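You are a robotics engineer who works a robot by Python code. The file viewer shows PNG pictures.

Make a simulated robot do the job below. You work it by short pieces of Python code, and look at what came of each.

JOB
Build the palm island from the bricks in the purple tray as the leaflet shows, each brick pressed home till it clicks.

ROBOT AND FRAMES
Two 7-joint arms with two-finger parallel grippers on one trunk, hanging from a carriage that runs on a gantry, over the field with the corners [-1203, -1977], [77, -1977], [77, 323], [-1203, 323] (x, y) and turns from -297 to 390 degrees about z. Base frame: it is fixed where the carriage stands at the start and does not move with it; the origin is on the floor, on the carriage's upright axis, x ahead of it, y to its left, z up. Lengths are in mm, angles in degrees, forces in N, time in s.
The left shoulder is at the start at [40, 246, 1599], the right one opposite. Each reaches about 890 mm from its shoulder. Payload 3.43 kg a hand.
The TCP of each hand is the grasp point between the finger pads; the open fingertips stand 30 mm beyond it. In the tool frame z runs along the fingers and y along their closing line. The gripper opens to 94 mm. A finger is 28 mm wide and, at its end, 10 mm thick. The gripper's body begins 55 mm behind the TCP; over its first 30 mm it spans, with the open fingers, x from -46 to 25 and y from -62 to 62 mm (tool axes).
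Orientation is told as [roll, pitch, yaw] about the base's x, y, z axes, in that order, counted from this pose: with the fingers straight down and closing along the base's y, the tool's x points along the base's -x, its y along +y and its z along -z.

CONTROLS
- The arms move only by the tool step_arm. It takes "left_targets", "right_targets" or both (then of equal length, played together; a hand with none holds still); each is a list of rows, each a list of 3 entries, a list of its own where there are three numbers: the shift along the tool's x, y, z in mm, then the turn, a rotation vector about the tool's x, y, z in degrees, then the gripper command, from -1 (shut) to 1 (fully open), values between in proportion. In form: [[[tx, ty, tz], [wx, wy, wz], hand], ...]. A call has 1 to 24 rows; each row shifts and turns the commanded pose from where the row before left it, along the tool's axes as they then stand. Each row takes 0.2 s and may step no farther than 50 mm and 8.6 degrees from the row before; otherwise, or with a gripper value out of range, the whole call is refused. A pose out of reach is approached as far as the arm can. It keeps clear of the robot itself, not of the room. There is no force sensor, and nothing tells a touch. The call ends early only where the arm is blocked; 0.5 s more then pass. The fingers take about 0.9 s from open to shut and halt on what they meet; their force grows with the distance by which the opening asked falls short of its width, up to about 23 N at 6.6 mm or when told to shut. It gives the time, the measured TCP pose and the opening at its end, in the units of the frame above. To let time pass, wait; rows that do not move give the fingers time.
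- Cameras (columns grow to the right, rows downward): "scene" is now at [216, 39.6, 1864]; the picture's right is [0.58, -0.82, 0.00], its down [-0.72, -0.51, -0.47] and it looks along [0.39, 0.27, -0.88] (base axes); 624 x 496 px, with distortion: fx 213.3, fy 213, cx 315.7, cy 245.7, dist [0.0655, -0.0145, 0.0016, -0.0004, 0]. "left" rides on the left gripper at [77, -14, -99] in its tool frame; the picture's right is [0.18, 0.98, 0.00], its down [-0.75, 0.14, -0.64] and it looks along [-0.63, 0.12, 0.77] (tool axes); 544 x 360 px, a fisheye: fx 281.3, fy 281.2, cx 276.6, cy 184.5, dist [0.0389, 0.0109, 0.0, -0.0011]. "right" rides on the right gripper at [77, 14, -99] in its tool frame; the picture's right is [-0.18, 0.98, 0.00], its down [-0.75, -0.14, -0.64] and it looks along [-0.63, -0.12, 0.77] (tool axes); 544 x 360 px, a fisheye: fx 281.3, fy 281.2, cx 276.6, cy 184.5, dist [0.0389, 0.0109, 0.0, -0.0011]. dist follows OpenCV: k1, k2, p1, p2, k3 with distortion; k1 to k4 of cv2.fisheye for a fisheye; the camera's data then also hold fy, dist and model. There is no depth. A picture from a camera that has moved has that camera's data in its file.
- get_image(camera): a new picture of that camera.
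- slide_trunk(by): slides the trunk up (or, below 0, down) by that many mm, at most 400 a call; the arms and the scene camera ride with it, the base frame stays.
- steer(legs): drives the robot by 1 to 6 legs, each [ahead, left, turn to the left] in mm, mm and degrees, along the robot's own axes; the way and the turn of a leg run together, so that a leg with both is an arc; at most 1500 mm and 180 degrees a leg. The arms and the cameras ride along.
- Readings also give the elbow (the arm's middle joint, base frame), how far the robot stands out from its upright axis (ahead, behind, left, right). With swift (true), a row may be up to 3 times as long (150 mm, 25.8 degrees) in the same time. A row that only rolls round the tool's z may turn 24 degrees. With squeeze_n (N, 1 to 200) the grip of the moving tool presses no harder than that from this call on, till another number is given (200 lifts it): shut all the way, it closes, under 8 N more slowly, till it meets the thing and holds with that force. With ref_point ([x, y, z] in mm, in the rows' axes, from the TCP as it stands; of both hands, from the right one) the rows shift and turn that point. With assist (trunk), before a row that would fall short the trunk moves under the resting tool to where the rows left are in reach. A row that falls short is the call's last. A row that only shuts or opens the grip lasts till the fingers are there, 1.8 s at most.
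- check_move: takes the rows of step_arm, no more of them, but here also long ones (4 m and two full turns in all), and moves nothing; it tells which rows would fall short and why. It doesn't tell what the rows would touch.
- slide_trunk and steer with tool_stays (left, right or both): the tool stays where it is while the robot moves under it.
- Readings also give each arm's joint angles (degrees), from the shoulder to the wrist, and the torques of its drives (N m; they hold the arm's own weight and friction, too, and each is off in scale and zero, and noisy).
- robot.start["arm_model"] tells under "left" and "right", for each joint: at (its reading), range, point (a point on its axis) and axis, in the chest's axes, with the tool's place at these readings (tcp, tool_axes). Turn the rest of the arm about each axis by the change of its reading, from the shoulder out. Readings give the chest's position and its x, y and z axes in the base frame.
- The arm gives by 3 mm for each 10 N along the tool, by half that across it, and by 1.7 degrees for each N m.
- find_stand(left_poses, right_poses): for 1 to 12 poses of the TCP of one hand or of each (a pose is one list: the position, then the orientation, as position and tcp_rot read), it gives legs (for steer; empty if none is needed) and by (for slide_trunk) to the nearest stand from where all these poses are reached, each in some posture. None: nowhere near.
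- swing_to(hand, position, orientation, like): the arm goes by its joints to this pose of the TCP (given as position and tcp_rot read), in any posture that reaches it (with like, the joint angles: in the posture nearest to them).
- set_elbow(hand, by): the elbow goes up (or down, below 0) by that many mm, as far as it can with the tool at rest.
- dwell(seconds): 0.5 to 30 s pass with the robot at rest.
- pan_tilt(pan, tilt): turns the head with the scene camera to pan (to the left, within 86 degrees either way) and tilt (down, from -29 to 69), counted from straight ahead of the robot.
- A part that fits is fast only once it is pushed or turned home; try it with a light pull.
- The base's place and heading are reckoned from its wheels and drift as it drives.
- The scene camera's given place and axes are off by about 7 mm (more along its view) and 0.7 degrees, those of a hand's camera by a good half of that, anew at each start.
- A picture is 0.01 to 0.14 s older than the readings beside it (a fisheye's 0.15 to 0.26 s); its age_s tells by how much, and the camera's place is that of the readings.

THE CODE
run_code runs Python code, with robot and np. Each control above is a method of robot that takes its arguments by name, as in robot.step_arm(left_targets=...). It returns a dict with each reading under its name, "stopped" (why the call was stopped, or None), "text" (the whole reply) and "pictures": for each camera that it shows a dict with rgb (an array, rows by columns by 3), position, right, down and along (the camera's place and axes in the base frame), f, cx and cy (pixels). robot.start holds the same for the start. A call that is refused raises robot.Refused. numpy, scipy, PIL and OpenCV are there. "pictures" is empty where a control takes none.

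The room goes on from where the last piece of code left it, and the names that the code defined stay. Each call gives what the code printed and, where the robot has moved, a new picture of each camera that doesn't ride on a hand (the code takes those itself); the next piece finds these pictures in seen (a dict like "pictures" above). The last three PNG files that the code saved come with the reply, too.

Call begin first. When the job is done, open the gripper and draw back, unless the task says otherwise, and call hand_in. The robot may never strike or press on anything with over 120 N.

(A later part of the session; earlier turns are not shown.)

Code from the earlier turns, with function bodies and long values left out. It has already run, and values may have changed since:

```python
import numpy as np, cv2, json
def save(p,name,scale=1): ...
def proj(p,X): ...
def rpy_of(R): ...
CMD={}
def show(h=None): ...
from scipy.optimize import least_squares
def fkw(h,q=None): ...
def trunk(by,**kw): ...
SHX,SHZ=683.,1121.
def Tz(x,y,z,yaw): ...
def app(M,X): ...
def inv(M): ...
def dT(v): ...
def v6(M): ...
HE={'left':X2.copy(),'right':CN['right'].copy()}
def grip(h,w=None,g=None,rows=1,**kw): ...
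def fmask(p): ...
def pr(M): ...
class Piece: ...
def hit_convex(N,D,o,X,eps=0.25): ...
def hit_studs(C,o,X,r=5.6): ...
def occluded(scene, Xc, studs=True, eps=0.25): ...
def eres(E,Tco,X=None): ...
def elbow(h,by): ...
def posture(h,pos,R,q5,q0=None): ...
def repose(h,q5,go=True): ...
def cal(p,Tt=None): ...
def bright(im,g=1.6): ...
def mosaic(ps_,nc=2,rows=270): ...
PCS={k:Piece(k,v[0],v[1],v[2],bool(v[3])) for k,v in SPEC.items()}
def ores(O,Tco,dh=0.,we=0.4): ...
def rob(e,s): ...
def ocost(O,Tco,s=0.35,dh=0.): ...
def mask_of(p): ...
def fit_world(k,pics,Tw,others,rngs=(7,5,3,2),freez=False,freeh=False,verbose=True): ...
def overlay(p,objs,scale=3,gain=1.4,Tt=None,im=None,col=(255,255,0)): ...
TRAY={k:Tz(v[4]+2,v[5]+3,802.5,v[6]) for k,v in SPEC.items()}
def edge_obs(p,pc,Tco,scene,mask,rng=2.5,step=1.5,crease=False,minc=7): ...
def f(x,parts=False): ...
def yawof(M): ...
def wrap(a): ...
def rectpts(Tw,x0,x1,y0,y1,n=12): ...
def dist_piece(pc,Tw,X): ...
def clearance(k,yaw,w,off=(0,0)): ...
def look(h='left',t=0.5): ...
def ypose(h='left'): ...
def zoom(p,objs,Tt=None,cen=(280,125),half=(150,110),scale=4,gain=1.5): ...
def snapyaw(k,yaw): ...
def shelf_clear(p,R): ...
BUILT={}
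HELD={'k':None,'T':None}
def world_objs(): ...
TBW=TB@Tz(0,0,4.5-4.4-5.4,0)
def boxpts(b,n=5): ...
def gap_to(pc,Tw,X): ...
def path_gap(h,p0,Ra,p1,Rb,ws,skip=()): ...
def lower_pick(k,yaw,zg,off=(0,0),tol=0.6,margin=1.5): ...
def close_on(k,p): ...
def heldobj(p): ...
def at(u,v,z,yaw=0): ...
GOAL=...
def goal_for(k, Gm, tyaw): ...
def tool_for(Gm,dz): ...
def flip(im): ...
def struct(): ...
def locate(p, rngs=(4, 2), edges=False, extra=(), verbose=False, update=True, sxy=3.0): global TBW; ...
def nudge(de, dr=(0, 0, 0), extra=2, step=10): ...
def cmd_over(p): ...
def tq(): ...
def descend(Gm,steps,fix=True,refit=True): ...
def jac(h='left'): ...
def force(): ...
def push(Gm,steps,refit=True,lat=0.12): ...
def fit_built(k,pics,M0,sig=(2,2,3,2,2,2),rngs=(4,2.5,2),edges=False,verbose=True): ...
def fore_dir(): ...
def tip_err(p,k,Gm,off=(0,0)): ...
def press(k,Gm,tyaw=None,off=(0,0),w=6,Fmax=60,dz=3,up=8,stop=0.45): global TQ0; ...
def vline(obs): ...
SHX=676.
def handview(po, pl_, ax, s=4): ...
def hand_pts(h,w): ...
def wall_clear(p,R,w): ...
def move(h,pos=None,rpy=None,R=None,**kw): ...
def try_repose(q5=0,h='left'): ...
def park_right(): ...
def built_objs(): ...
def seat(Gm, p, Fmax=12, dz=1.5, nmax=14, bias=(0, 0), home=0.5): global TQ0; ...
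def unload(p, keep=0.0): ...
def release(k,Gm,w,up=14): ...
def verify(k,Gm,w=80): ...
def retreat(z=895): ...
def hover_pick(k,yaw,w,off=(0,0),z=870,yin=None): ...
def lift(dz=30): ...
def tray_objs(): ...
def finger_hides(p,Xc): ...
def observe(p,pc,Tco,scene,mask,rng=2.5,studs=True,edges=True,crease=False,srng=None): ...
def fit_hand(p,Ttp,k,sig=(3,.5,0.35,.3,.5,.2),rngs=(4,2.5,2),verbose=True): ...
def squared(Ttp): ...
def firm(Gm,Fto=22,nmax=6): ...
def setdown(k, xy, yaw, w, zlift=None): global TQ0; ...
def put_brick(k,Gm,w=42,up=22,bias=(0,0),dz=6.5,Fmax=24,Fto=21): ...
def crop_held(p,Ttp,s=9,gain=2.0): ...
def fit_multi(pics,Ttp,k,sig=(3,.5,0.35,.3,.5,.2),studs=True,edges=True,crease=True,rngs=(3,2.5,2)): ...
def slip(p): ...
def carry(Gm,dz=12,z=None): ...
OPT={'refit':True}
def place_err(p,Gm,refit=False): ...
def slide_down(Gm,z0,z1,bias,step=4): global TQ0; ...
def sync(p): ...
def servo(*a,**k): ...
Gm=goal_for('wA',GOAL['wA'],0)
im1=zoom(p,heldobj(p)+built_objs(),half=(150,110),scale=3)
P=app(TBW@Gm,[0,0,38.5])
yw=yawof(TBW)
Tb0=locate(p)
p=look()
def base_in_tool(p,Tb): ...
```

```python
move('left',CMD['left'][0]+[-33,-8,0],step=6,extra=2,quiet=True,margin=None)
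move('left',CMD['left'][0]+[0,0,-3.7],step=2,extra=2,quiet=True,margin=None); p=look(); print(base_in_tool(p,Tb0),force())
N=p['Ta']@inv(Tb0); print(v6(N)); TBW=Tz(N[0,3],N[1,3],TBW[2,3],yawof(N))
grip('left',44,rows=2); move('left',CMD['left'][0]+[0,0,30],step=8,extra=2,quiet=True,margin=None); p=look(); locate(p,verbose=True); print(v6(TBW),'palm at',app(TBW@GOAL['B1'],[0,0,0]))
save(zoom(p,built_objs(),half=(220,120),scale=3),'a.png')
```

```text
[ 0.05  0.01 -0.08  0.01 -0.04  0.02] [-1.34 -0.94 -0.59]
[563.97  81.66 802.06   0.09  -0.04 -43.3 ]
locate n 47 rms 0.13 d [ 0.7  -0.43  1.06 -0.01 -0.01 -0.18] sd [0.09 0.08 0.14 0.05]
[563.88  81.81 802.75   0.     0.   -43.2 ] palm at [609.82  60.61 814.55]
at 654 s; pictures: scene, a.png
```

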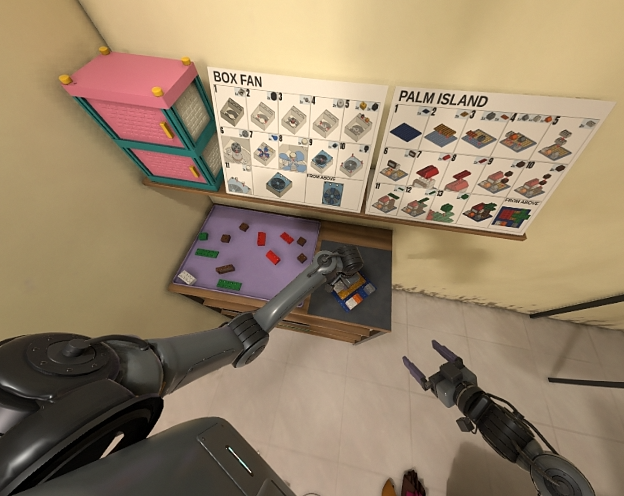

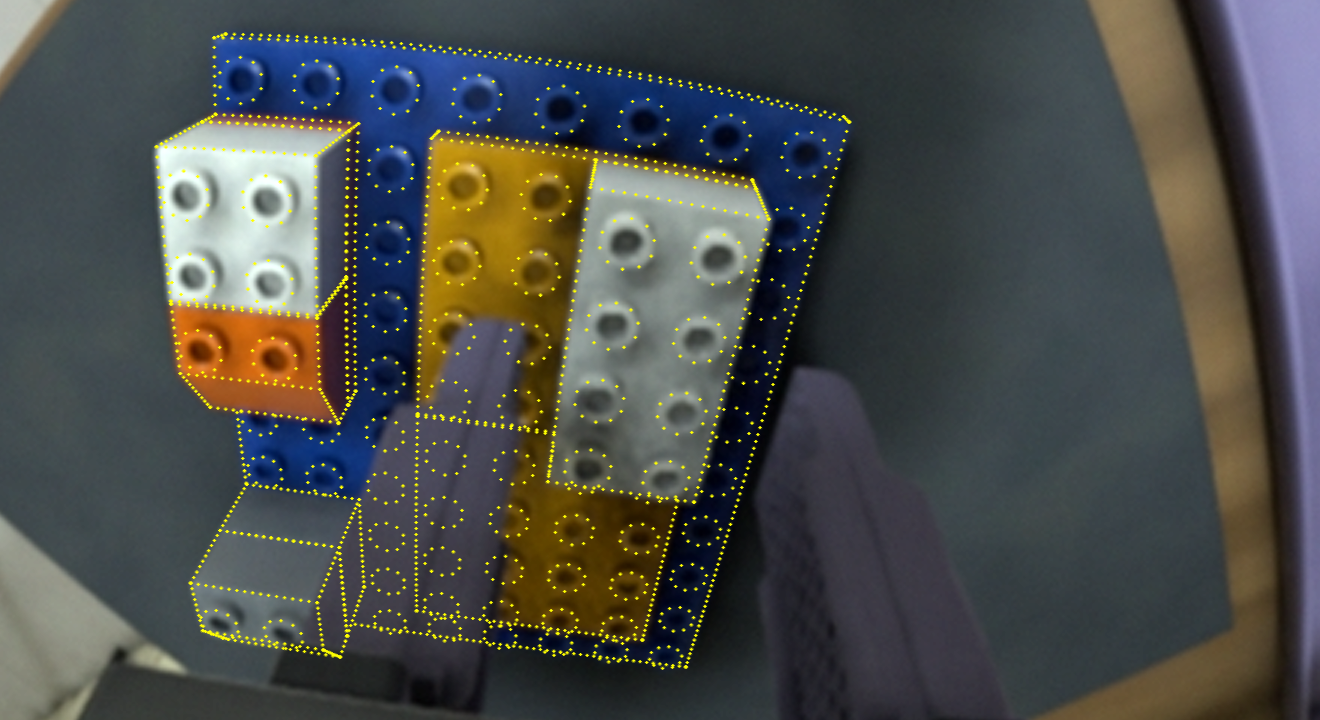

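```python
retreat(910); move('left',[560,400,905],[0,0,15],g=42/47-1,quiet=True); move('left',[510,680,905],[0,0,66],quiet=True); try_repose(5)
p=hover_pick('wB',66,42,z=875); print(fkw('left')[2][3:6],wall_clear(*CMD['left'],44))
p=lower_pick('wB',66,15.2,tol=0.8); im1=zoom(p,tray_objs(),half=(160,110),scale=3)
p=close_on('wB',p); p=lift(20); slip(p)
move('left',[520,720,CMD['left'][0][2]],quiet=True)
p=setdown('wB',(530,715),50,44)
save(np.hstack([im1,zoom(p,tray_objs(),half=(130,110),scale=3)]),'a.png')
```

```text
left [483.6, 753.8, 874.8] [0.0, 0.0, 66.1] w 41.5 q [2.0, 5.4, 73.9, 88.1, -4.6, -94.0, 21.3] t 660.6 stopped None
wB   [483.46 751.67 803.85  65.96] dh 0.00 views 1 studs 8 0.09 edges 127 0.39
[[ 243.5   483.66 1072.4 ]
 [ 428.97  699.56 1060.75]
 [ 484.29  754.38 1066.08]] 9.706655561771981
wB   [484.21 751.23 803.85  65.76] dh 0.00 views 1 studs 8 0.18 edges 121 0.24
  err [ 0.55 -1.17 -1.19] -0.33 tilt [-0.02  0.03]
  err [-0.93  0.44  0.26] 0.19 tilt [0.01 0.09]
  err [ 0.3  -0.06 -0.33] 0.16 tilt [0.02 0.07]
before [-0.13 -0.32 45.53]
width 30.8
30.8
in hand [-0.37  0.21 45.53] turn [ 0.04 -0.05 -0.07] moved [-0.24 -0.04  0.  ] studs 8 0.12 edges 60 0.22
in hand [-0.34  0.22 45.57] turn [ 0.09  0.03 -0.1 ] moved [-0.21 -0.03  0.04] studs 8 0.12 edges 58 0.23
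  free in-hand change [-0.24 -0.04  0.11  0.11  0.12 -0.1 ]
set down at height -1.0044557121276512
wB   [530.63 714.39 803.85  50.09] dh 0.00 views 1 studs 8 0.17 edges 128 0.19
at 675 s; pictures: scene, a.png
```

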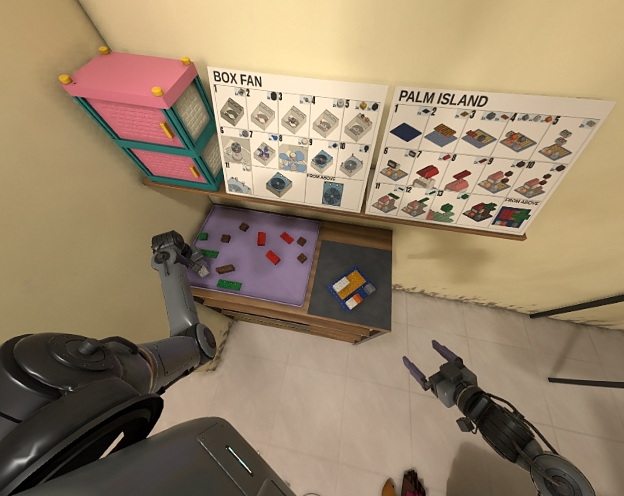

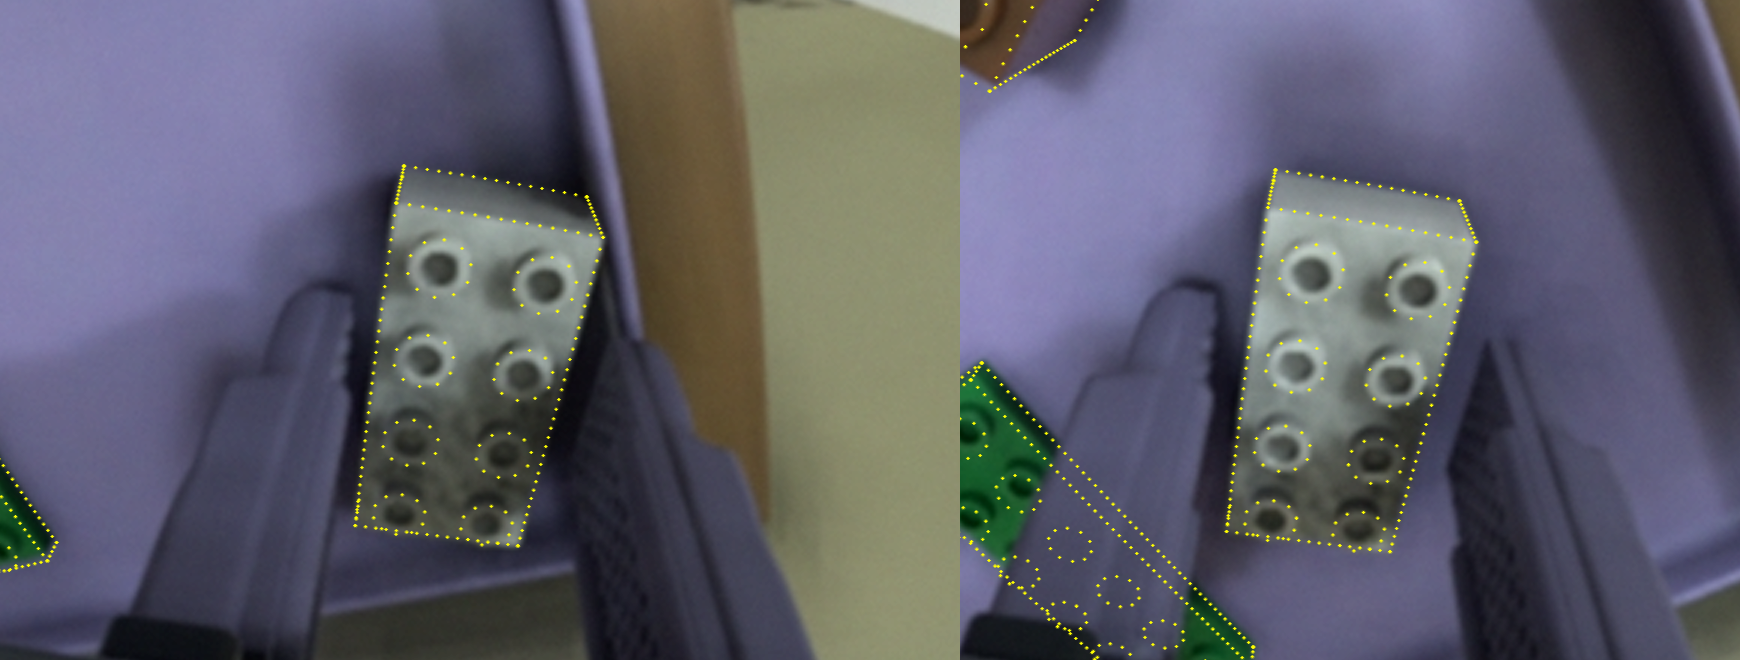

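```python
p=lower_pick('wB',50,7,tol=0.9)
p=close_on('wB',p); p=lift(60); slip(p)
move('left',[555,660,905],quiet=True); move('left',[570,400,905],[0,0,10],quiet=True); move('left',[570,250,910],[0,0,-25],quiet=True)
Gm=goal_for('wB',GOAL['wB'],0); p=carry(Gm,12,z=910); im1=zoom(p,heldobj(p)+built_objs(),half=(150,110),scale=3)
p,d=put_brick('wB',Gm,Fmax=25,Fto=22)
save(np.hstack([im1,zoom(p,built_objs()+[(PCS['wB'],TBW@Gm)],half=(130,110),scale=3)]),'a.png'); print(v6(TBW))
```

```text
wB   [530.95 713.95 803.85  50.12] dh 0.00 views 1 studs 8 0.10 edges 124 0.23
  err [-0.35  0.21 -1.2 ] 0.16 tilt [-0.    0.14]
  err [-0.33  0.21 -0.29] -0.33 tilt [-0.    0.14]
before [-0.04  0.39 37.29]
width 30.8
30.8
in hand [-0.16  0.37 37.19] turn [ 0.04 -0.22  0.04] moved [-0.12  0.12 -0.11] studs 8 0.16 edges 57 0.13
in hand [-0.15  0.36 37.23] turn [ 0.06 -0.23  0.06] moved [-0.11  0.11 -0.06] studs 8 0.13 edges 57 0.13
  free in-hand change [-0.14  0.09 -0.04  0.07 -0.19  0.09]
left [562.7, 128.4, 882.4] [0.0, -0.3, -42.9] w 30.8 q [15.1, -4.0, -9.6, 77.0, -28.2, -92.7, 20.2] t 687.3 stopped None
in hand [ 0.05  0.14 37.05] turn [-0.06 -0.1   0.02] moved [ 0.09 -0.11 -0.24] studs 8 0.09 edges 40 0.50
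  free in-hand change [ 0.54 -0.27 -0.82  0.05  0.28 -0.06]
locate n 30 rms 0.08 d [ 0.38 -0.98  0.53 -0.01  0.01 -0.1 ] sd [0.11 0.09 0.17 0.06]
  servo 0 e [-0.2   1.02 12.27] r [ 0.12 -0.31  0.22] n 30 rms 0.09
  servo 3 e [0.09 0.25 7.12] r [ 0.11 -0.22  0.22] n 30 rms 0.09
  resync [0.45 0.56 0.72]
  e [ 0.13 -1.08  6.15] r [ 0.14 -0.25  0.2 ] over -0.6 held [ 0.14  0.13 36.98] F [-0.21 -0.4   0.23]
  e [-0.32 -0.09  4.16] r [ 0.09 -0.21  0.2 ] over -0.1 held [ 0.13  0.13 36.98] F [ 0.44  0.54 -0.2 ]
  e [-0.35 -0.05  4.01] r [-0.04 -0.02  0.19] over -1.5 held [ 0.16  0.12 36.99] F [ 2.26  1.39 -3.47]
  e [-0.33 -0.06  3.69] r [ 0.05 -0.    0.21] over -3.7 held [ 0.18  0.13 37.  ] F [  4.06   1.13 -10.1 ]
  e [-0.35 -0.05  3.61] r [ 0.07 -0.13  0.21] over -6.1 held [ 0.17  0.12 36.98] F [  3.58   1.12 -14.16]
  e [-0.32 -0.07  3.27] r [ 0.09 -0.31  0.2 ] over -8.2 held [ 0.15  0.12 36.98] F [  3.7    1.35 -19.89]
  e [-0.31 -0.03  0.77] r [ 0.05 -0.47  0.25] over -8.2 held [ 0.1   0.12 36.97] F [  2.09   2.37 -18.84]
  e [-0.31 -0.04  0.67] r [ 0.09 -0.48  0.24] over -10.6 held [ 0.12  0.11 36.98] F [  1.92   2.4  -23.91]
  e [-0.08 -0.03  0.49] r [ 0.17 -0.34  0.2 ] over -12.9 held [ 0.03  0.15 36.99] F [  2.     1.37 -27.3 ]
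  rest force [-0.68  0.14 -0.07]
wB offset [ 0.   -0.    0.19  0.03 -0.04  0.  ] sd [0.05 0.05 0.31 0.24 0.36 0.05] studs 8 0.07
  free fit [ 0.21 -0.05 -0.03 -0.16 -0.24  0.06]
[563.34  83.21 802.75   0.     0.   -43.2 ]
at 707 s; pictures: scene, a.png
```

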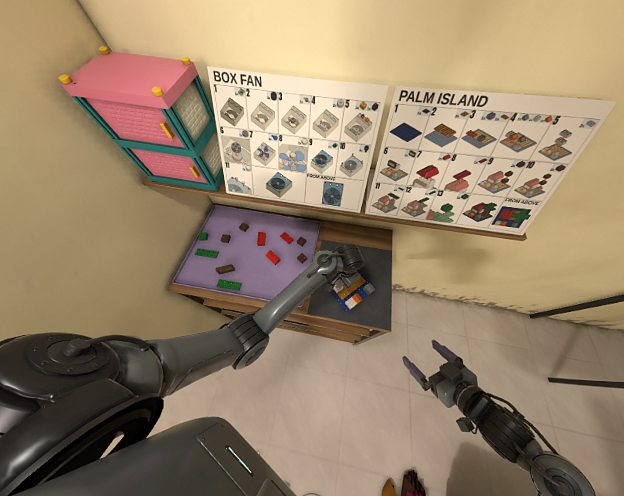

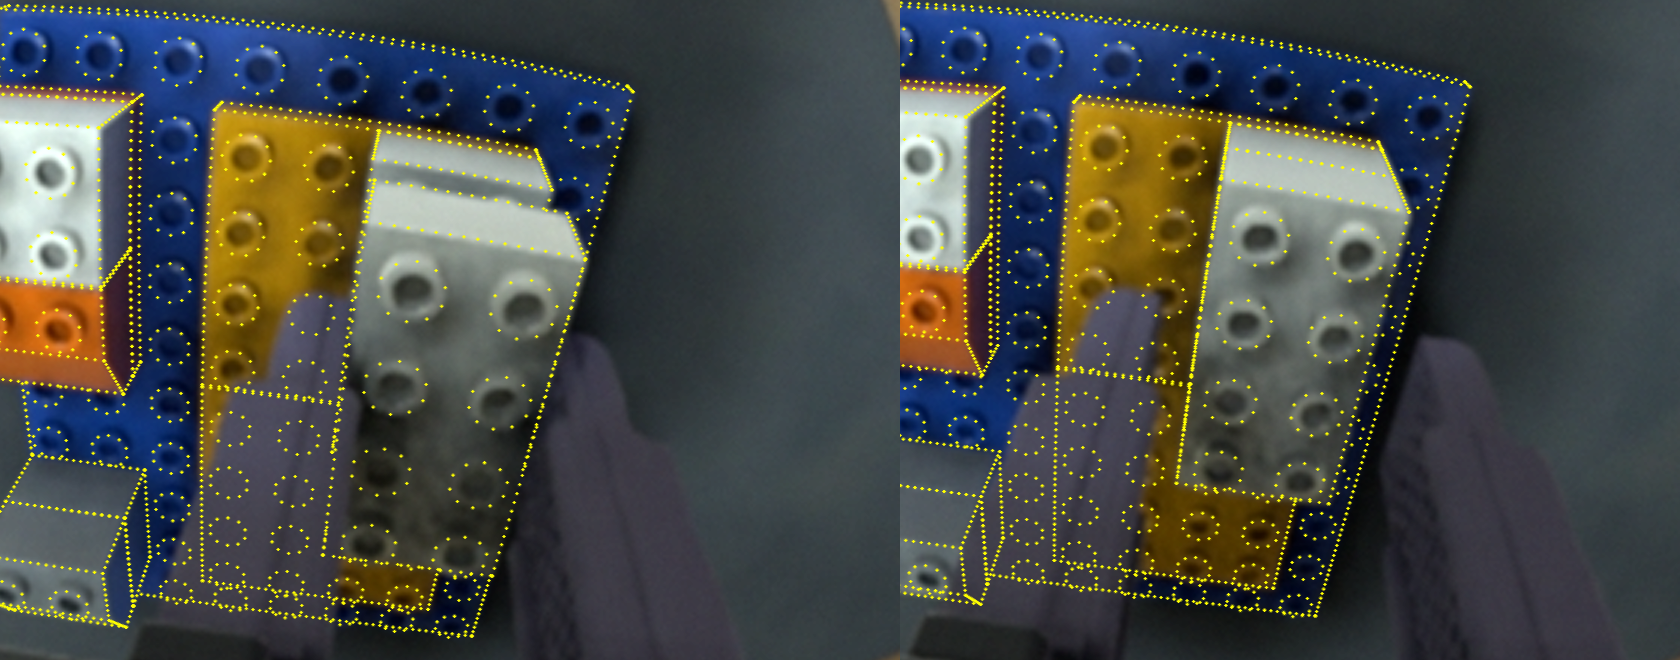

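```python
BUILT['wB']=Gm.copy()
retreat(925); move('left',[560,400,915],[0,0,0],g=78/47-1,quiet=True)
c=TRAY['win'][:3,3]; n=np.array([np.cos(np.radians(24.4)),np.sin(np.radians(24.4)),0])
move('left',np.r_[(c-n*30)[:2],895],[0,0,24.4],quiet=True); try_repose(0); pf=look()
move('left',np.r_[(c+n*30)[:2],895],[0,0,-60],quiet=True); try_repose(5)
move('left',np.r_[(c+n*30)[:2],895],[0,0,-125],quiet=True); pk=look(); show('left')
def faceview(p,Tw,y,s=8):
    X,Z=np.meshgrid(np.arange(-40,40,1/s),np.arange(46,-4,-1/s)); P=app(Tw,np.c_[X.ravel(),np.full(X.size,y),Z.ravel()])
    uv=proj(cal(p),P).reshape(*X.shape,2).astype(np.float32); return bright(cv2.remap(p['rgb'],uv[...,0],uv[...,1],cv2.INTER_CUBIC),2)
TRAY['win']=fit_world('win',[pf,pk],TRAY['win'],TRAY,(4,3,2.5))
print(app(inv(TRAY['win']),cal(pf)['position']),app(inv(TRAY['win']),cal(pk)['position']))
save(np.hstack([faceview(pf,TRAY['win'],7.7),faceview(pk,TRAY['win'],-7.7)]),'a.png'); save(bright(mosaic([pf,pk])),'b.png',1.5)
```

```text
like [ -3.82  -4.85  51.72 104.39  -0.   -98.23  -2.86] err 0.0 elbow [ 194.62  433.63 1064.2 ] dev [-0.45 -0.28 -1.26] [ 0.42  0.3  -0.01]
left [516.1, 600.2, 895.9] [0.1, -0.1, 24.2] w 77.5 q [-3.9, -4.9, 51.7, 104.4, -0.4, -98.1, -2.8] t 712.8 stopped None
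like [  2.09   3.48  49.97  93.35   5.   -97.38 -90.39] err 0.0 elbow [ 246.98  462.78 1069.76] dev [-0.16 -1.22  0.  ] [2.63 0.78 1.07]
left [568.3, 624.6, 895.1] [0.0, 0.0, -59.8] w 77.5 q [2.7, 2.9, 52.2, 93.5, -2.9, -97.5, -84.6] t 717.3 stopped None
left [571.3, 624.3, 893.9] [0.1, -0.1, -124.9] w 77.5 q [6.4, 2.2, 61.0, 91.6, -33.2, -97.9, -128.3] t 720.1 stopped None
win  [543.41 611.16 803.85 113.92] dh 0.00 views 2 studs 8 0.35 edges 160 0.35
[-14.1  103.59 185.68] [ 51.33 -87.25 184.58]
at 720 s; pictures: scene, a.png, b.png
```

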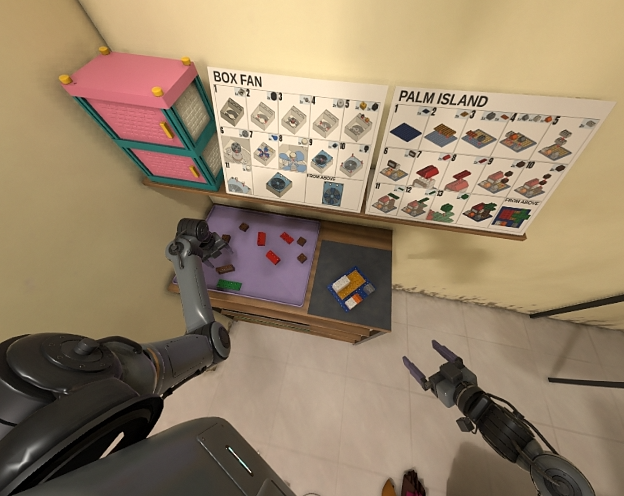

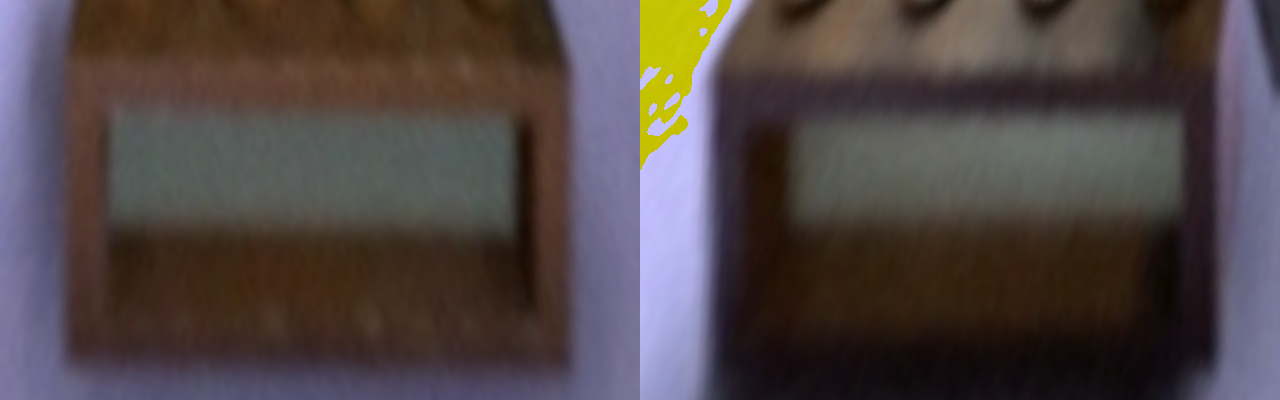

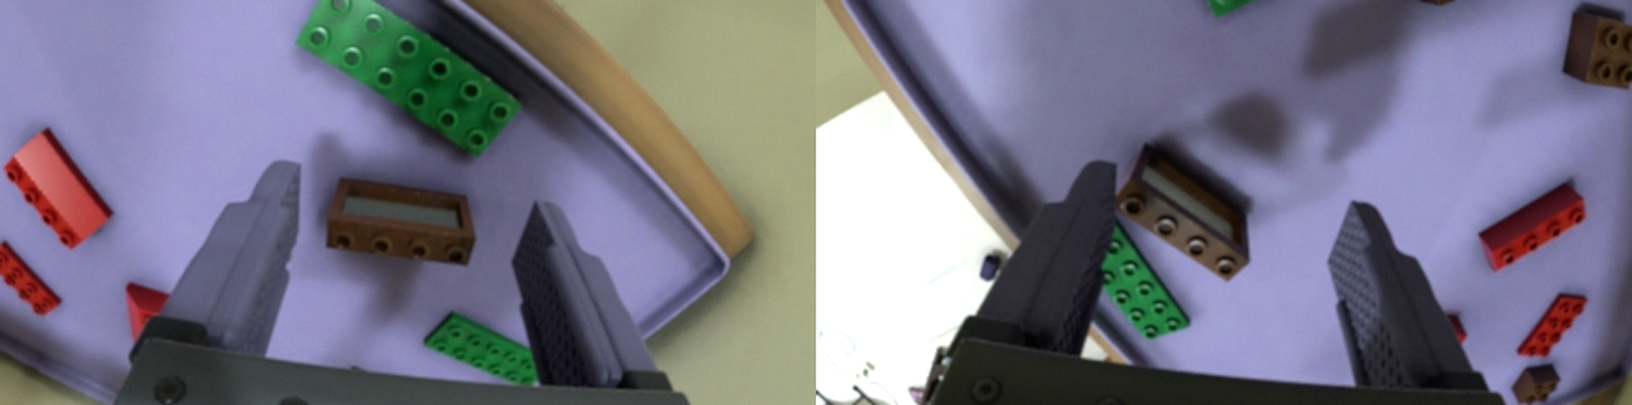

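```python
move('left',[555,618,898],[0,0,-40],quiet=True); move('left',[545,612,898],[0,0,24],quiet=True)
p=hover_pick('win',24,76,z=888)
p=lower_pick('win',24,17,tol=0.8); im1=zoom(p,tray_objs(),half=(130,110),scale=3)
p=close_on('win',p); p=lift(62); slip(p)
move('left',[570,400,915],[0,0,30],quiet=True); move('left',[560,250,925],[0,0,40],quiet=True); show('left')
Gm=goal_for('win',GOAL['win'],90); p=carry(Gm,30,z=935)
save(np.hstack([im1,zoom(p,heldobj(p)+built_objs(),half=(170,110),scale=3)]),'a.png')
```

```text
like [ -0.72  -0.91  51.61  99.49   0.   -98.33  -2.99] err 0.0 elbow [ 220.9   446.91 1066.6 ] dev [ 0.01 -0.44 -0.  ] [1.51 0.76 0.89]
left [544.4, 611.9, 897.9] [0.2, 0.2, 24.0] w 75.6 q [-1.0, -0.5, 50.6, 99.4, 1.8, -98.6, -3.8] t 727.0 stopped None
left [542.5, 610.3, 887.3] [0.1, 0.1, 24.1] w 75.6 q [-1.1, -0.7, 50.8, 98.0, 2.0, -97.1, -4.1] t 727.7 stopped None
win  [542.8  610.38 803.85 114.22] dh 0.00 views 1 studs 4 0.15 edges 116 0.38
win  [543.23 612.27 803.85 113.99] dh 0.00 views 1 studs 4 0.14 edges 92 0.19
  err [ 0.67  2.03 -1.61] -0.15 tilt [0.09 0.09]
  err [-0.02 -0.16 -0.76] -0.06 tilt [0.09 0.12]
before [-0.02 -0.22 47.76]
width 62.7
62.7
in hand [-0.82  0.41 47.8 ] turn [-0.02 -0.55  0.03] moved [-0.8   0.16  0.05] studs 4 0.12 edges 60 0.16
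in hand [-0.93  0.41 47.79] turn [ 0.01 -0.59  0.02] moved [-0.91  0.16  0.03] studs 4 0.11 edges 61 0.17
  free in-hand change [-1.01  0.17  0.03  0.01 -0.62  0.01]
left [561.4, 253.1, 925.6] [0.0, 0.0, 39.6] w 62.7 q [3.3, 3.4, -8.4, 99.5, 17.3, -103.0, 55.7] t 739.2 stopped None
left [534.7, 98.0, 892.0] [0.1, 0.0, 46.9] w 62.7 q [14.5, -4.8, -25.3, 79.1, 22.9, -94.6, 74.3] t 741.2 stopped None
in hand [-0.39  0.3  47.63] turn [-0.03  0.2   0.05] moved [-0.37  0.05 -0.12] studs 4 0.12 edges 47 0.30
  free in-hand change [-0.13  0.1  -0.4  -0.12  0.41  0.11]
locate n 35 rms 0.10 d [-0.31 -0.55  0.39  0.02 -0.01  0.21] sd [0.08 0.1  0.14 0.05]
at 742 s; pictures: scene, a.png
```

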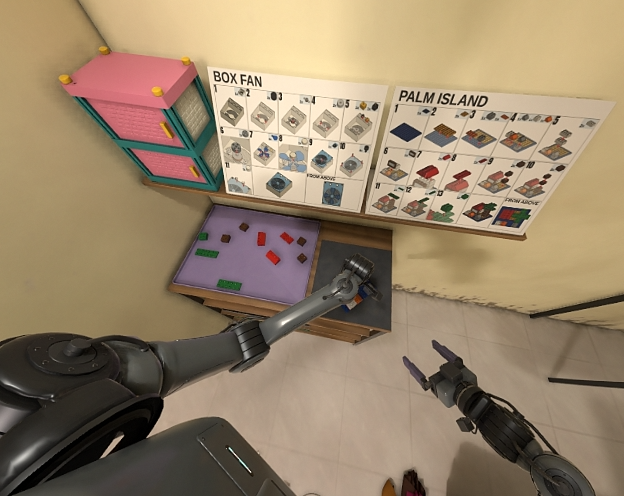

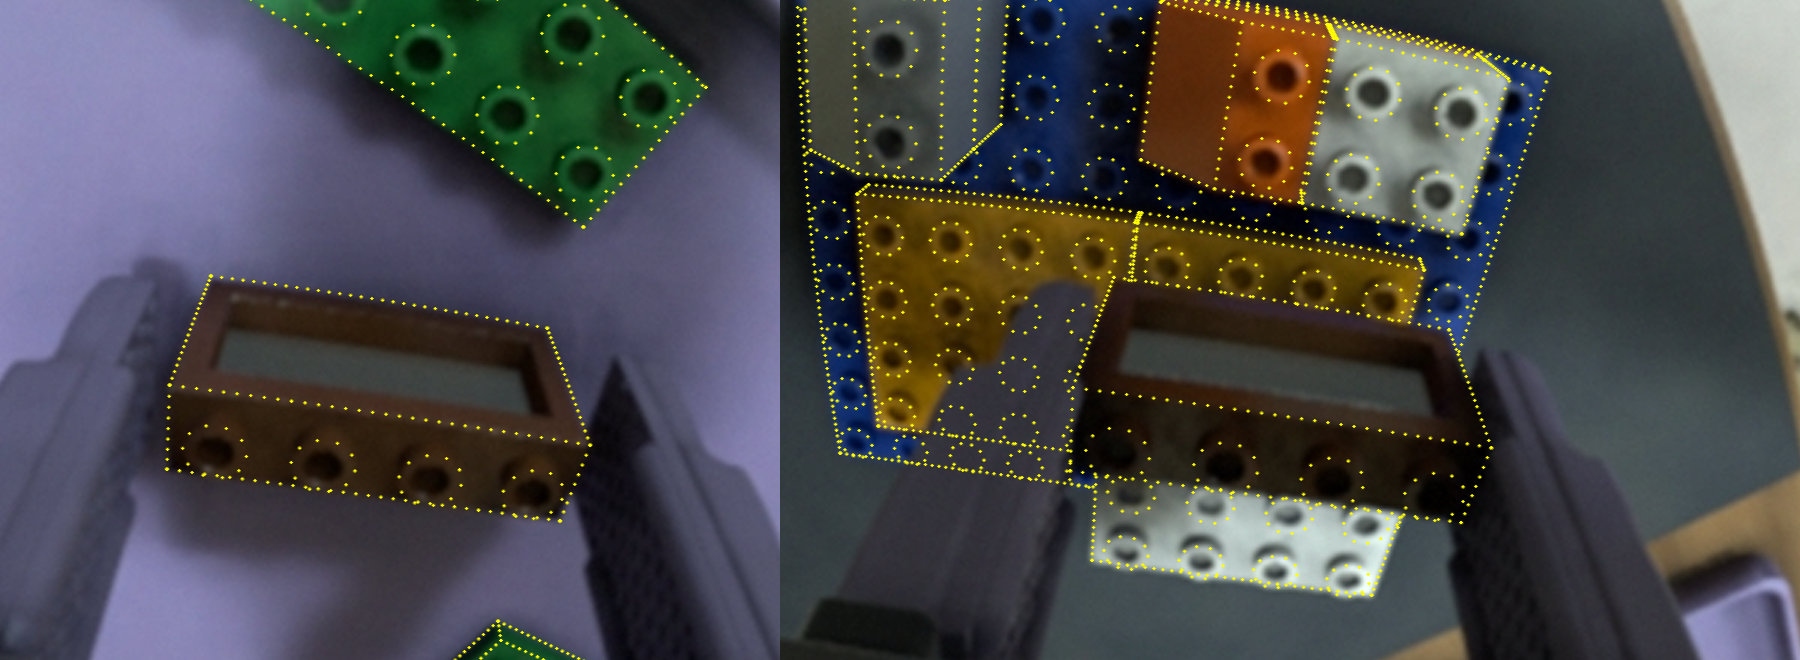

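```python
HELD['T']=HELD['T0'].copy(); HELD['T'][:3,3]=[-0.55,0.33,47.7]; HELD['Th']=HELD['T'].copy(); OPT['refit']=False
p,e,r=slide_down(Gm,28,9,np.array([0,0]),step=7)
p,d=put_brick('win',Gm,w=76,up=30,Fmax=22,Fto=20); OPT['refit']=True
save(zoom(p,built_objs()+[(PCS['win'],TBW@Gm)],half=(200,110),scale=3),'a.png'); print(v6(TBW))
```

```text
servo 0 e [ 0.28 -0.78 30.71] r [0.07 0.09 0.31] n 38 rms 0.11
  servo 5 e [ 0.01  0.58 28.79] r [0.14 0.05 0.31] n 38 rms 0.12
  resync [0.94 0.4  0.84]
  down e [ 0.01 -0.67 22.01] F [-0.18  0.33 -0.29]
  down e [-1.06  0.15 15.76] F [-0.1   0.37 -0.29]
  down e [0.7  0.22 7.6 ] F [-0.06  0.31 -0.39]
  servo 0 e [0.64 0.31 7.58] r [0.12 0.08 0.33] n 33 rms 0.09
  servo 2 e [ 0.27 -0.11  6.37] r [ 0.11  0.06 -0.18] n 33 rms 0.11
  e [ 0.17 -0.09  5.18] r [ 0.12  0.08 -0.19] over 0.1 held [-0.55  0.33 47.7 ] F [ 0.14 -0.36  0.15]
  e [-0.65  0.48  4.18] r [ 0.12  0.09 -0.17] over -0.4 held [-0.55  0.33 47.7 ] F [ 0.05 -0.27  0.06]
  e [-0.06  0.03  3.36] r [ 0.18  0.2  -0.03] over -1.1 held [-0.55  0.33 47.7 ] F [ 2.21 -1.06 -2.41]
  e [-0.05  0.02  3.05] r [0.17 0.29 0.  ] over -2.3 held [-0.55  0.33 47.7 ] F [ 3.62 -1.08 -5.62]
  e [-0.04  0.02  2.7 ] r [0.21 0.19 0.01] over -4.4 held [-0.55  0.33 47.7 ] F [ 2.88 -1.26 -9.47]
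  e [-0.05  0.04  0.05] r [ 0.1  -0.05 -0.02] over -4.3 held [-0.55  0.33 47.7 ] F [ 1.64 -0.33 -9.09]
  firm e [-0.04  0.03 -0.01] over -8.2 held [-0.55  0.33 47.7 ] F [  2.91  -0.48 -18.09]
  firm e [-0.02  0.01 -0.09] over -10.0 held [-0.55  0.33 47.7 ] F [  2.76  -0.68 -22.81]
  rest force [ 0.02 -0.92  0.37]
win offset [-0.    0.    0.64 -0.74  0.04  0.  ] sd [0.05 0.05 0.75 0.59 0.19 0.05] studs 4 0.10
  free fit [ 0.16  0.35  0.62 -0.26 -0.21  0.26]
[562.86  83.71 802.75   0.     0.   -43.29]
at 771 s; pictures: scene, a.png
```

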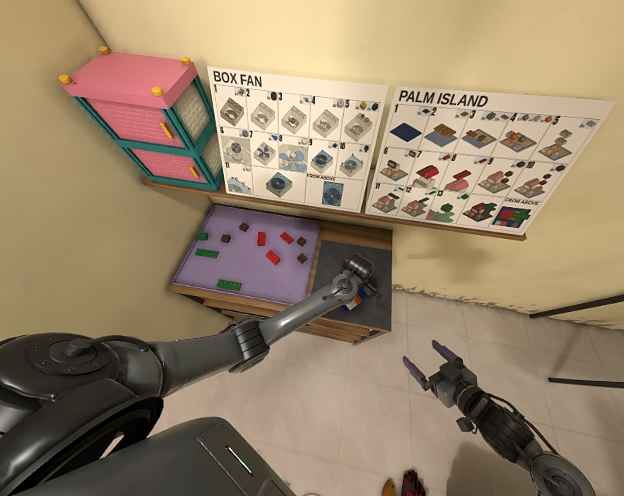

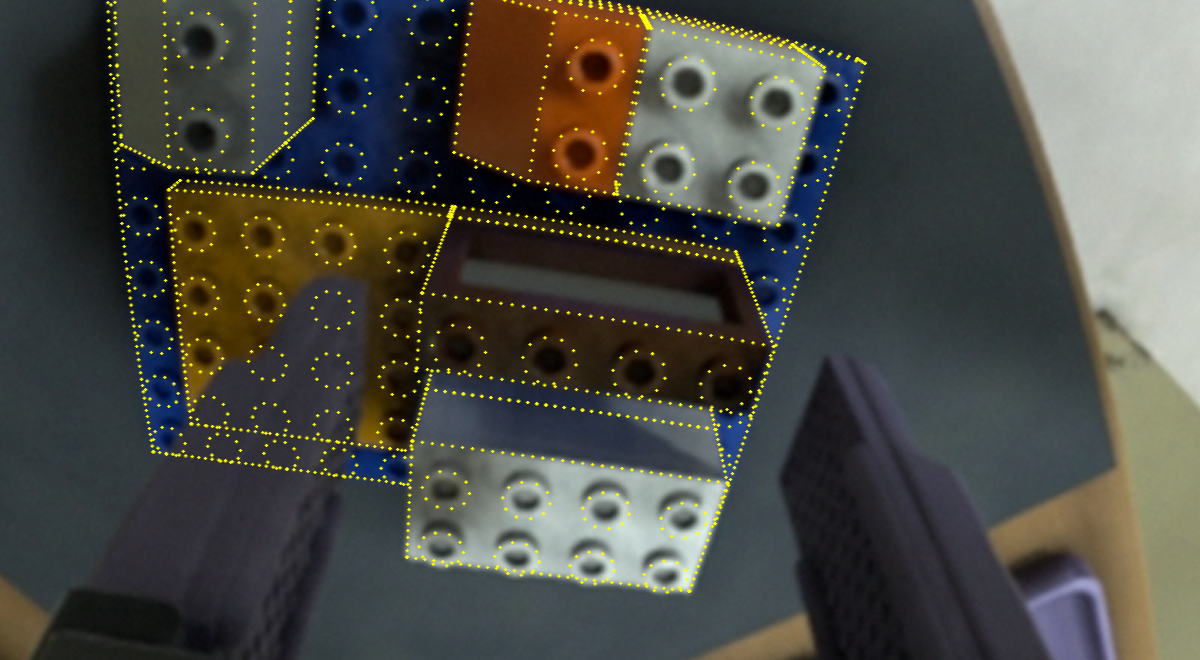

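```python
BUILT['win']=Gm.copy()
retreat(935); move('left',[570,260,925],[0,0,0],g=78/47-1,quiet=True); move('left',[590,400,900],[0,0,-33],quiet=True)
p=hover_pick('rs2',-33,78)
p=lower_pick('rs2',-33,4,off=(1,0),tol=0.8); im1=zoom(p,tray_objs(),half=(130,110),scale=3)
p=close_on('rs2',p); p=lift(40); slip(p); retreat(900)
move('left',[580,300,925],[0,0,-38],quiet=True); move('left',[560,230,930],[0,0,-40],quiet=True)
Gm=goal_for('rs2',GOAL['rsL'],0); p=carry(Gm,12,z=930)
save(np.hstack([im1,zoom(p,heldobj(p)+built_objs(),half=(170,110),scale=3)]),'a.png')
```

```text
like [  2.6    1.2   24.68  95.5   -0.   -98.36 -33.09] err 0.0 elbow [ 246.1   435.83 1068.42] dev [-0.42 -0.02 -0.42] [0.69 0.4  0.09]
left [608.9, 436.4, 900.3] [0.1, -0.2, -33.0] w 77.8 q [2.6, 0.7, 25.6, 95.7, -2.6, -98.2, -31.5] t 776.6 stopped None
left [633.7, 436.6, 869.2] [0.0, 0.0, -33.1] w 77.8 q [6.6, 2.9, 25.1, 85.6, -2.7, -92.8, -31.0] t 778.5 stopped None
rs2  [635.02 437.12 803.85 146.92] dh 0.00 views 1 studs 4 0.05 edges 114 0.12
rs2  [635.08 437.51 803.85 146.83] dh 0.00 views 1 studs 4 0.25 edges 97 0.20
  err [-0.75  0.64 -0.13] -0.14 tilt [-0.04 -0.09]
before [ 2.03  0.16 34.13]
width 62.8
62.8
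in hand [ 1.75  0.19 34.55] turn [-0.05 -0.21  0.07] moved [-0.28 -0.06  0.42] studs 4 0.18 edges 64 0.12
in hand [ 1.93  0.23 34.42] turn [-0.09  0.14  0.09] moved [-0.1  -0.02  0.29] studs 4 0.19 edges 64 0.16
  free in-hand change [-0.22  0.04  0.89 -0.1   1.4   0.08]
Traceback (most recent call last):
  File "code92", line 7, in <module>
    move('left',[580,300,925],[0,0,-38],quiet=True); move('left',[560,230,930],[0,0,-40],quiet=True)
                                                     ~~~~^^^^^^^^^^^^^^^^^^^^^^^^^^^^^^^^^^^^^^^^^^^
  File "code55", line 19, in move
    return _move2(h,p1,R=Rb,**kw)
  File "code42", line 45, in move
    return _move(h,p1,R=Rb,**kw)
  File "code18", line 13, in move
    if 'every row is in reach' not in t: raise RuntimeError('check: '+t)
                                         ^^^^^^^^^^^^^^^^^^^^^^^^^^^^^^^
RuntimeError: check: left hand would fall short: row 1, 2 (row 1: the arm would meet the robot's body; short by 12.0 mm and 0.0 degrees; another posture of the arm reaches the last pose; with assist the robot looks for a place from which the rows are in reach)
at 789 s; pictures: scene
```

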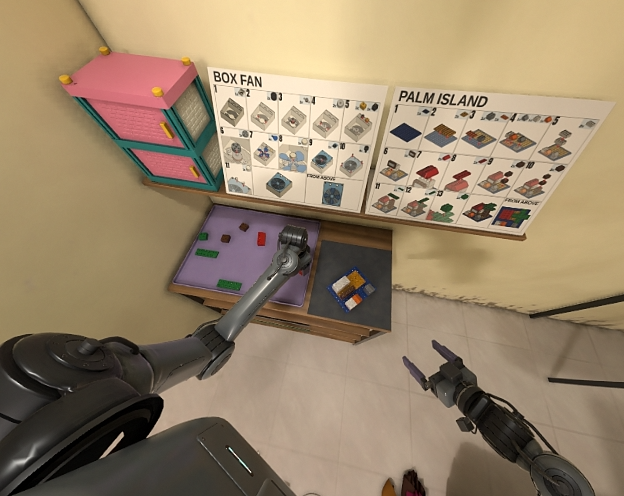

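```python
trunk(40); move('left',[575,260,930],[0,0,-40],quiet=True)
Gm=goal_for('rs2',GOAL['rsL'],0); p=carry(Gm,12,z=925)
save(np.hstack([im1,zoom(p,heldobj(p)+built_objs(),half=(170,110),scale=3)]),'a.png')
```

```text
trunk [59.2, 228.9, 1444.1]
left [537.8, 127.2, 899.6] [0.5, 0.0, -43.7] w 62.8 q [12.0, -4.5, -22.5, 77.2, 28.3, -90.0, -24.4] t 792.8 stopped None
in hand [ 1.88  0.13 34.42] turn [-0.02 -0.14  0.05] moved [-0.15 -0.12  0.29] studs 4 0.27 edges 64 0.32
  free in-hand change [-0.33 -0.07  0.65 -0.03  0.16  0.06]
locate n 27 rms 0.12 d [ 0.56  1.35  0.11  0.   -0.01 -0.13] sd [0.13 0.12 0.21 0.06]
at 793 s; pictures: scene, a.png
```

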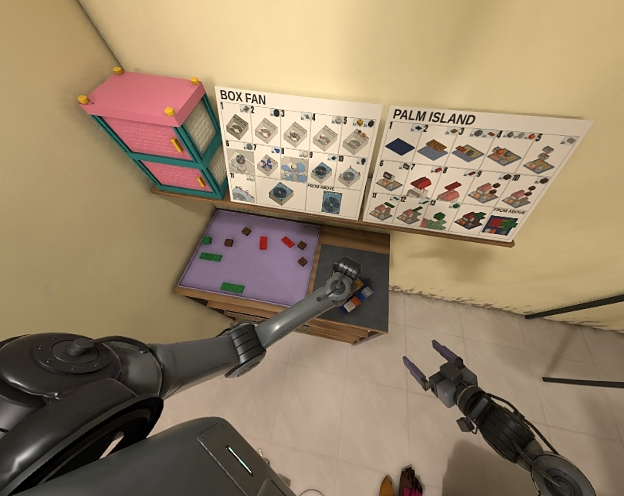

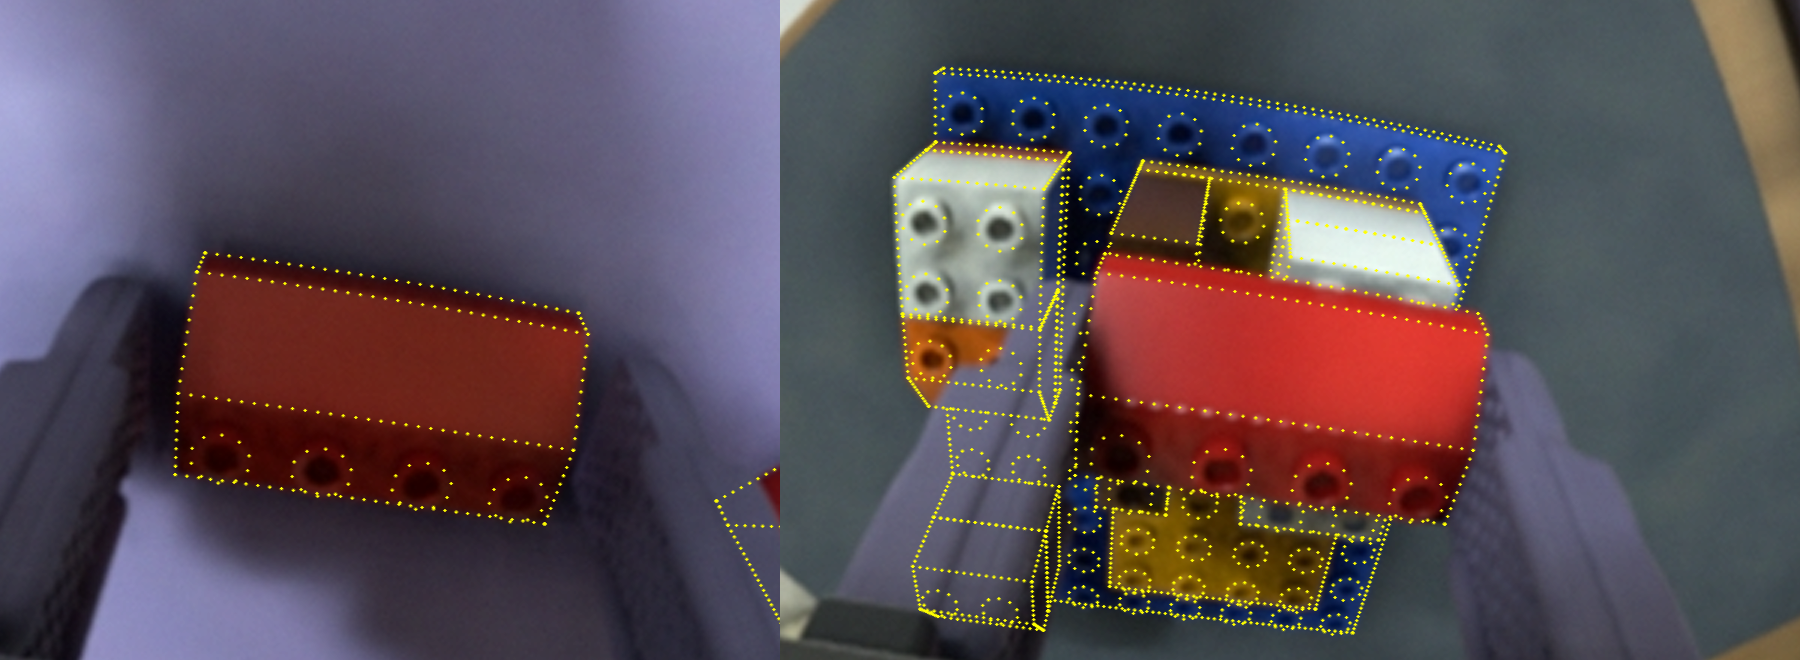

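```python
OPT['refit']=False
p,d=put_brick('rs2',Gm,w=76,up=26,Fmax=25,Fto=22); OPT['refit']=True
save(zoom(p,built_objs()+[(PCS['rs2'],TBW@Gm)],half=(200,110),scale=3),'a.png'); print(v6(TBW))
```

```text
servo 0 e [-0.96  0.74 12.46] r [ 0.5  -0.14 -0.47] n 28 rms 0.10
  servo 6 e [-0.56  0.08  6.22] r [-0.22 -0.23  0.05] n 29 rms 0.14
  e [ 0.31 -0.58  5.07] r [-0.23 -0.2  -0.02] over -0.5 held [ 1.88  0.13 34.42] F [-0.19  0.17  0.08]
  e [ 0.16 -0.09  3.91] r [-0.29 -0.35  0.04] over -0.9 held [ 1.88  0.13 34.42] F [-1.07  0.59 -2.79]
  e [ 0.33 -0.13  3.36] r [-0.19 -0.14  0.08] over -1.8 held [ 1.88  0.13 34.42] F [ 1.32  0.52 -6.53]
  e [ 0.32 -0.11  3.08] r [-0.25 -0.2   0.06] over -4.0 held [ 1.88  0.13 34.42] F [  1.88   1.07 -10.66]
  e [ 0.33 -0.11  2.65] r [-0.21 -0.23  0.08] over -6.1 held [ 1.88  0.13 34.42] F [  2.88   0.42 -15.61]
  e [ 0.25 -0.07  0.05] r [-0.19 -0.4   0.08] over -6.0 held [ 1.88  0.13 34.42] F [  1.54   1.18 -14.5 ]
  firm e [ 0.24 -0.05  0.02] over -10.0 held [ 1.88  0.13 34.42] F [  3.39   1.19 -24.68]
  rest force [0.37 0.14 0.32]
rs2 offset [ 0.   -0.    0.26 -0.16  0.28 -0.  ] sd [0.05 0.05 0.55 0.32 1.   0.05] studs 4 0.04
  free fit [ 0.12  0.03  0.34 -0.07  0.07 -0.07]
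[561.24  84.09 802.75   0.     0.   -43.06]
at 814 s; pictures: scene, a.png
```

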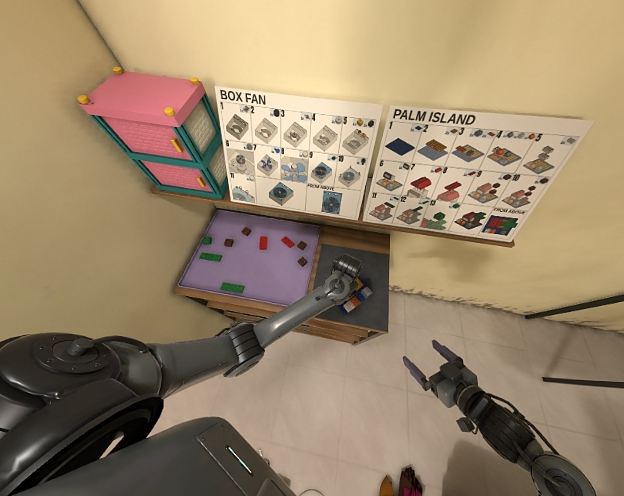

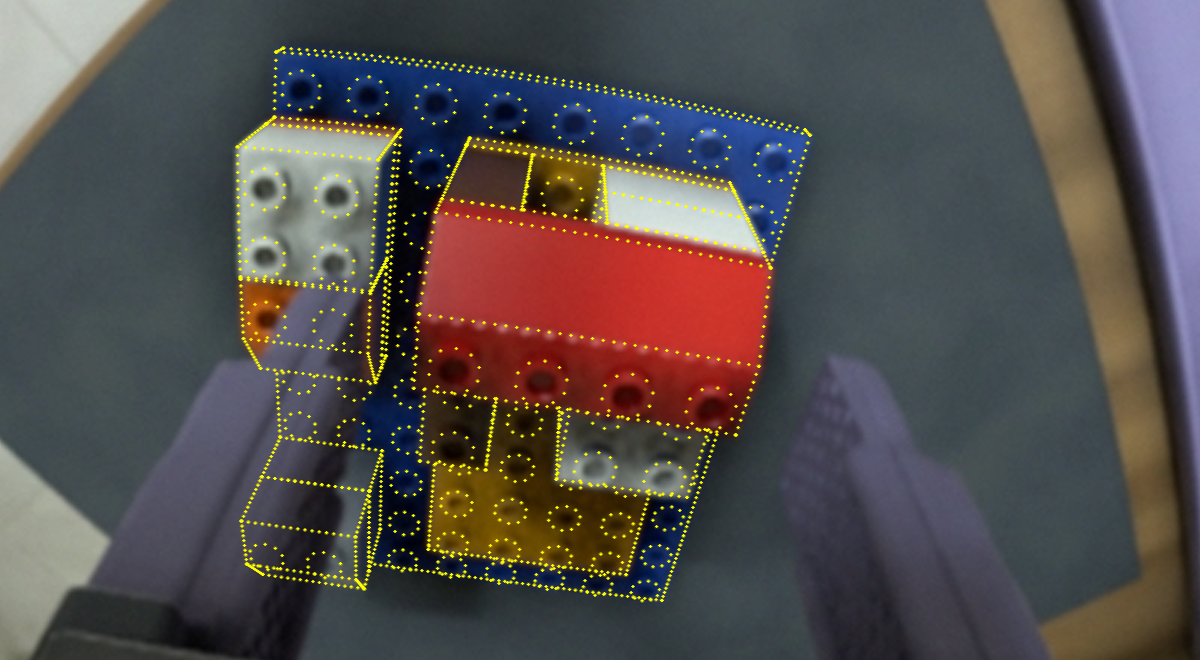

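```python
BUILT['rs2']=Gm.copy()
def arm_gap():
    P=fkw('left')[2]; pts=np.linspace(P[3],P[4],12); g=[np.hypot(max(SHX-q[0],0),max(SHZ-q[2],0))-38 for q in pts]
    top=P[4]+[0,0,18]; g.append(np.hypot(max(SHX-top[0],0),max(SHZ-top[2],0))-38); return round(min(g),1)
retreat(945); move('left',[580,260,945],[0,0,-45],g=78/47-1,quiet=True); move('left',[605,480,965],[0,0,-76],quiet=True)
trunk(-70)
p=hover_pick('rs1',-76,78,z=866); print('arm gap',arm_gap())
p=lower_pick('rs1',-76,4,off=(-1,0),tol=0.8); im1=zoom(p,tray_objs(),half=(130,110),scale=3)
p=close_on('rs1',p); p=lift(32); slip(p); retreat(888); trunk(70)
move('left',[580,260,945],[0,0,-50],quiet=True)
Gm=goal_for('rs1',GOAL['rsR'],0); p=carry(Gm,28,z=945)
save(np.hstack([im1,zoom(p,heldobj(p)+built_objs(),half=(170,110),scale=3)]),'a.png')
```

```text
trunk [61.5, 228.6, 1378.1]
left [717.6, 514.8, 865.8] [0.1, 0.1, -75.9] w 77.8 q [19.8, 12.3, 30.0, 68.2, 6.0, -91.3, -89.5] t 822.7 stopped None
rs1  [718.5  512.17 803.85 -77.  ] dh 0.00 views 1 studs 4 0.38 edges 142 0.34
arm gap 21.3
rs1  [718.12 512.64 803.85 -76.82] dh 0.00 views 1 studs 4 0.27 edges 129 0.35
  err [ 0.36 -0.58 -0.69] 0.02 tilt [0.06 0.08]
before [-1.69  0.18 34.69]
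width 62.9
62.9
in hand [-2.08  0.14 35.15] turn [-0.01 -0.25  0.02] moved [-0.39 -0.11  0.46] studs 4 0.23 edges 78 0.40
in hand [-2.02  0.14 35.12] turn [ 0.   -0.18  0.01] moved [-0.33 -0.11  0.43] studs 4 0.19 edges 74 0.30
  free in-hand change [-1.2   0.17  2.5  -0.07  0.67  0.02]
trunk [60.2, 229.8, 1447.4]
left [559.5, 109.2, 915.8] [-0.1, -0.2, -43.4] w 62.9 q [16.3, -6.1, -21.1, 73.4, 25.7, -90.6, -22.6] t 836.4 stopped None
in hand [-1.79  0.2  34.9 ] turn [-0.04 -0.42  0.04] moved [-0.09 -0.05  0.21] studs 4 0.24 edges 77 0.17
  free in-hand change [-0.39 -0.    0.65 -0.02 -0.39  0.01]
locate n 22 rms 0.18 d [ 0.58 -0.25  0.05  0.    0.01 -0.  ] sd [0.12 0.1  0.23 0.08]
at 837 s; pictures: scene, a.png
```

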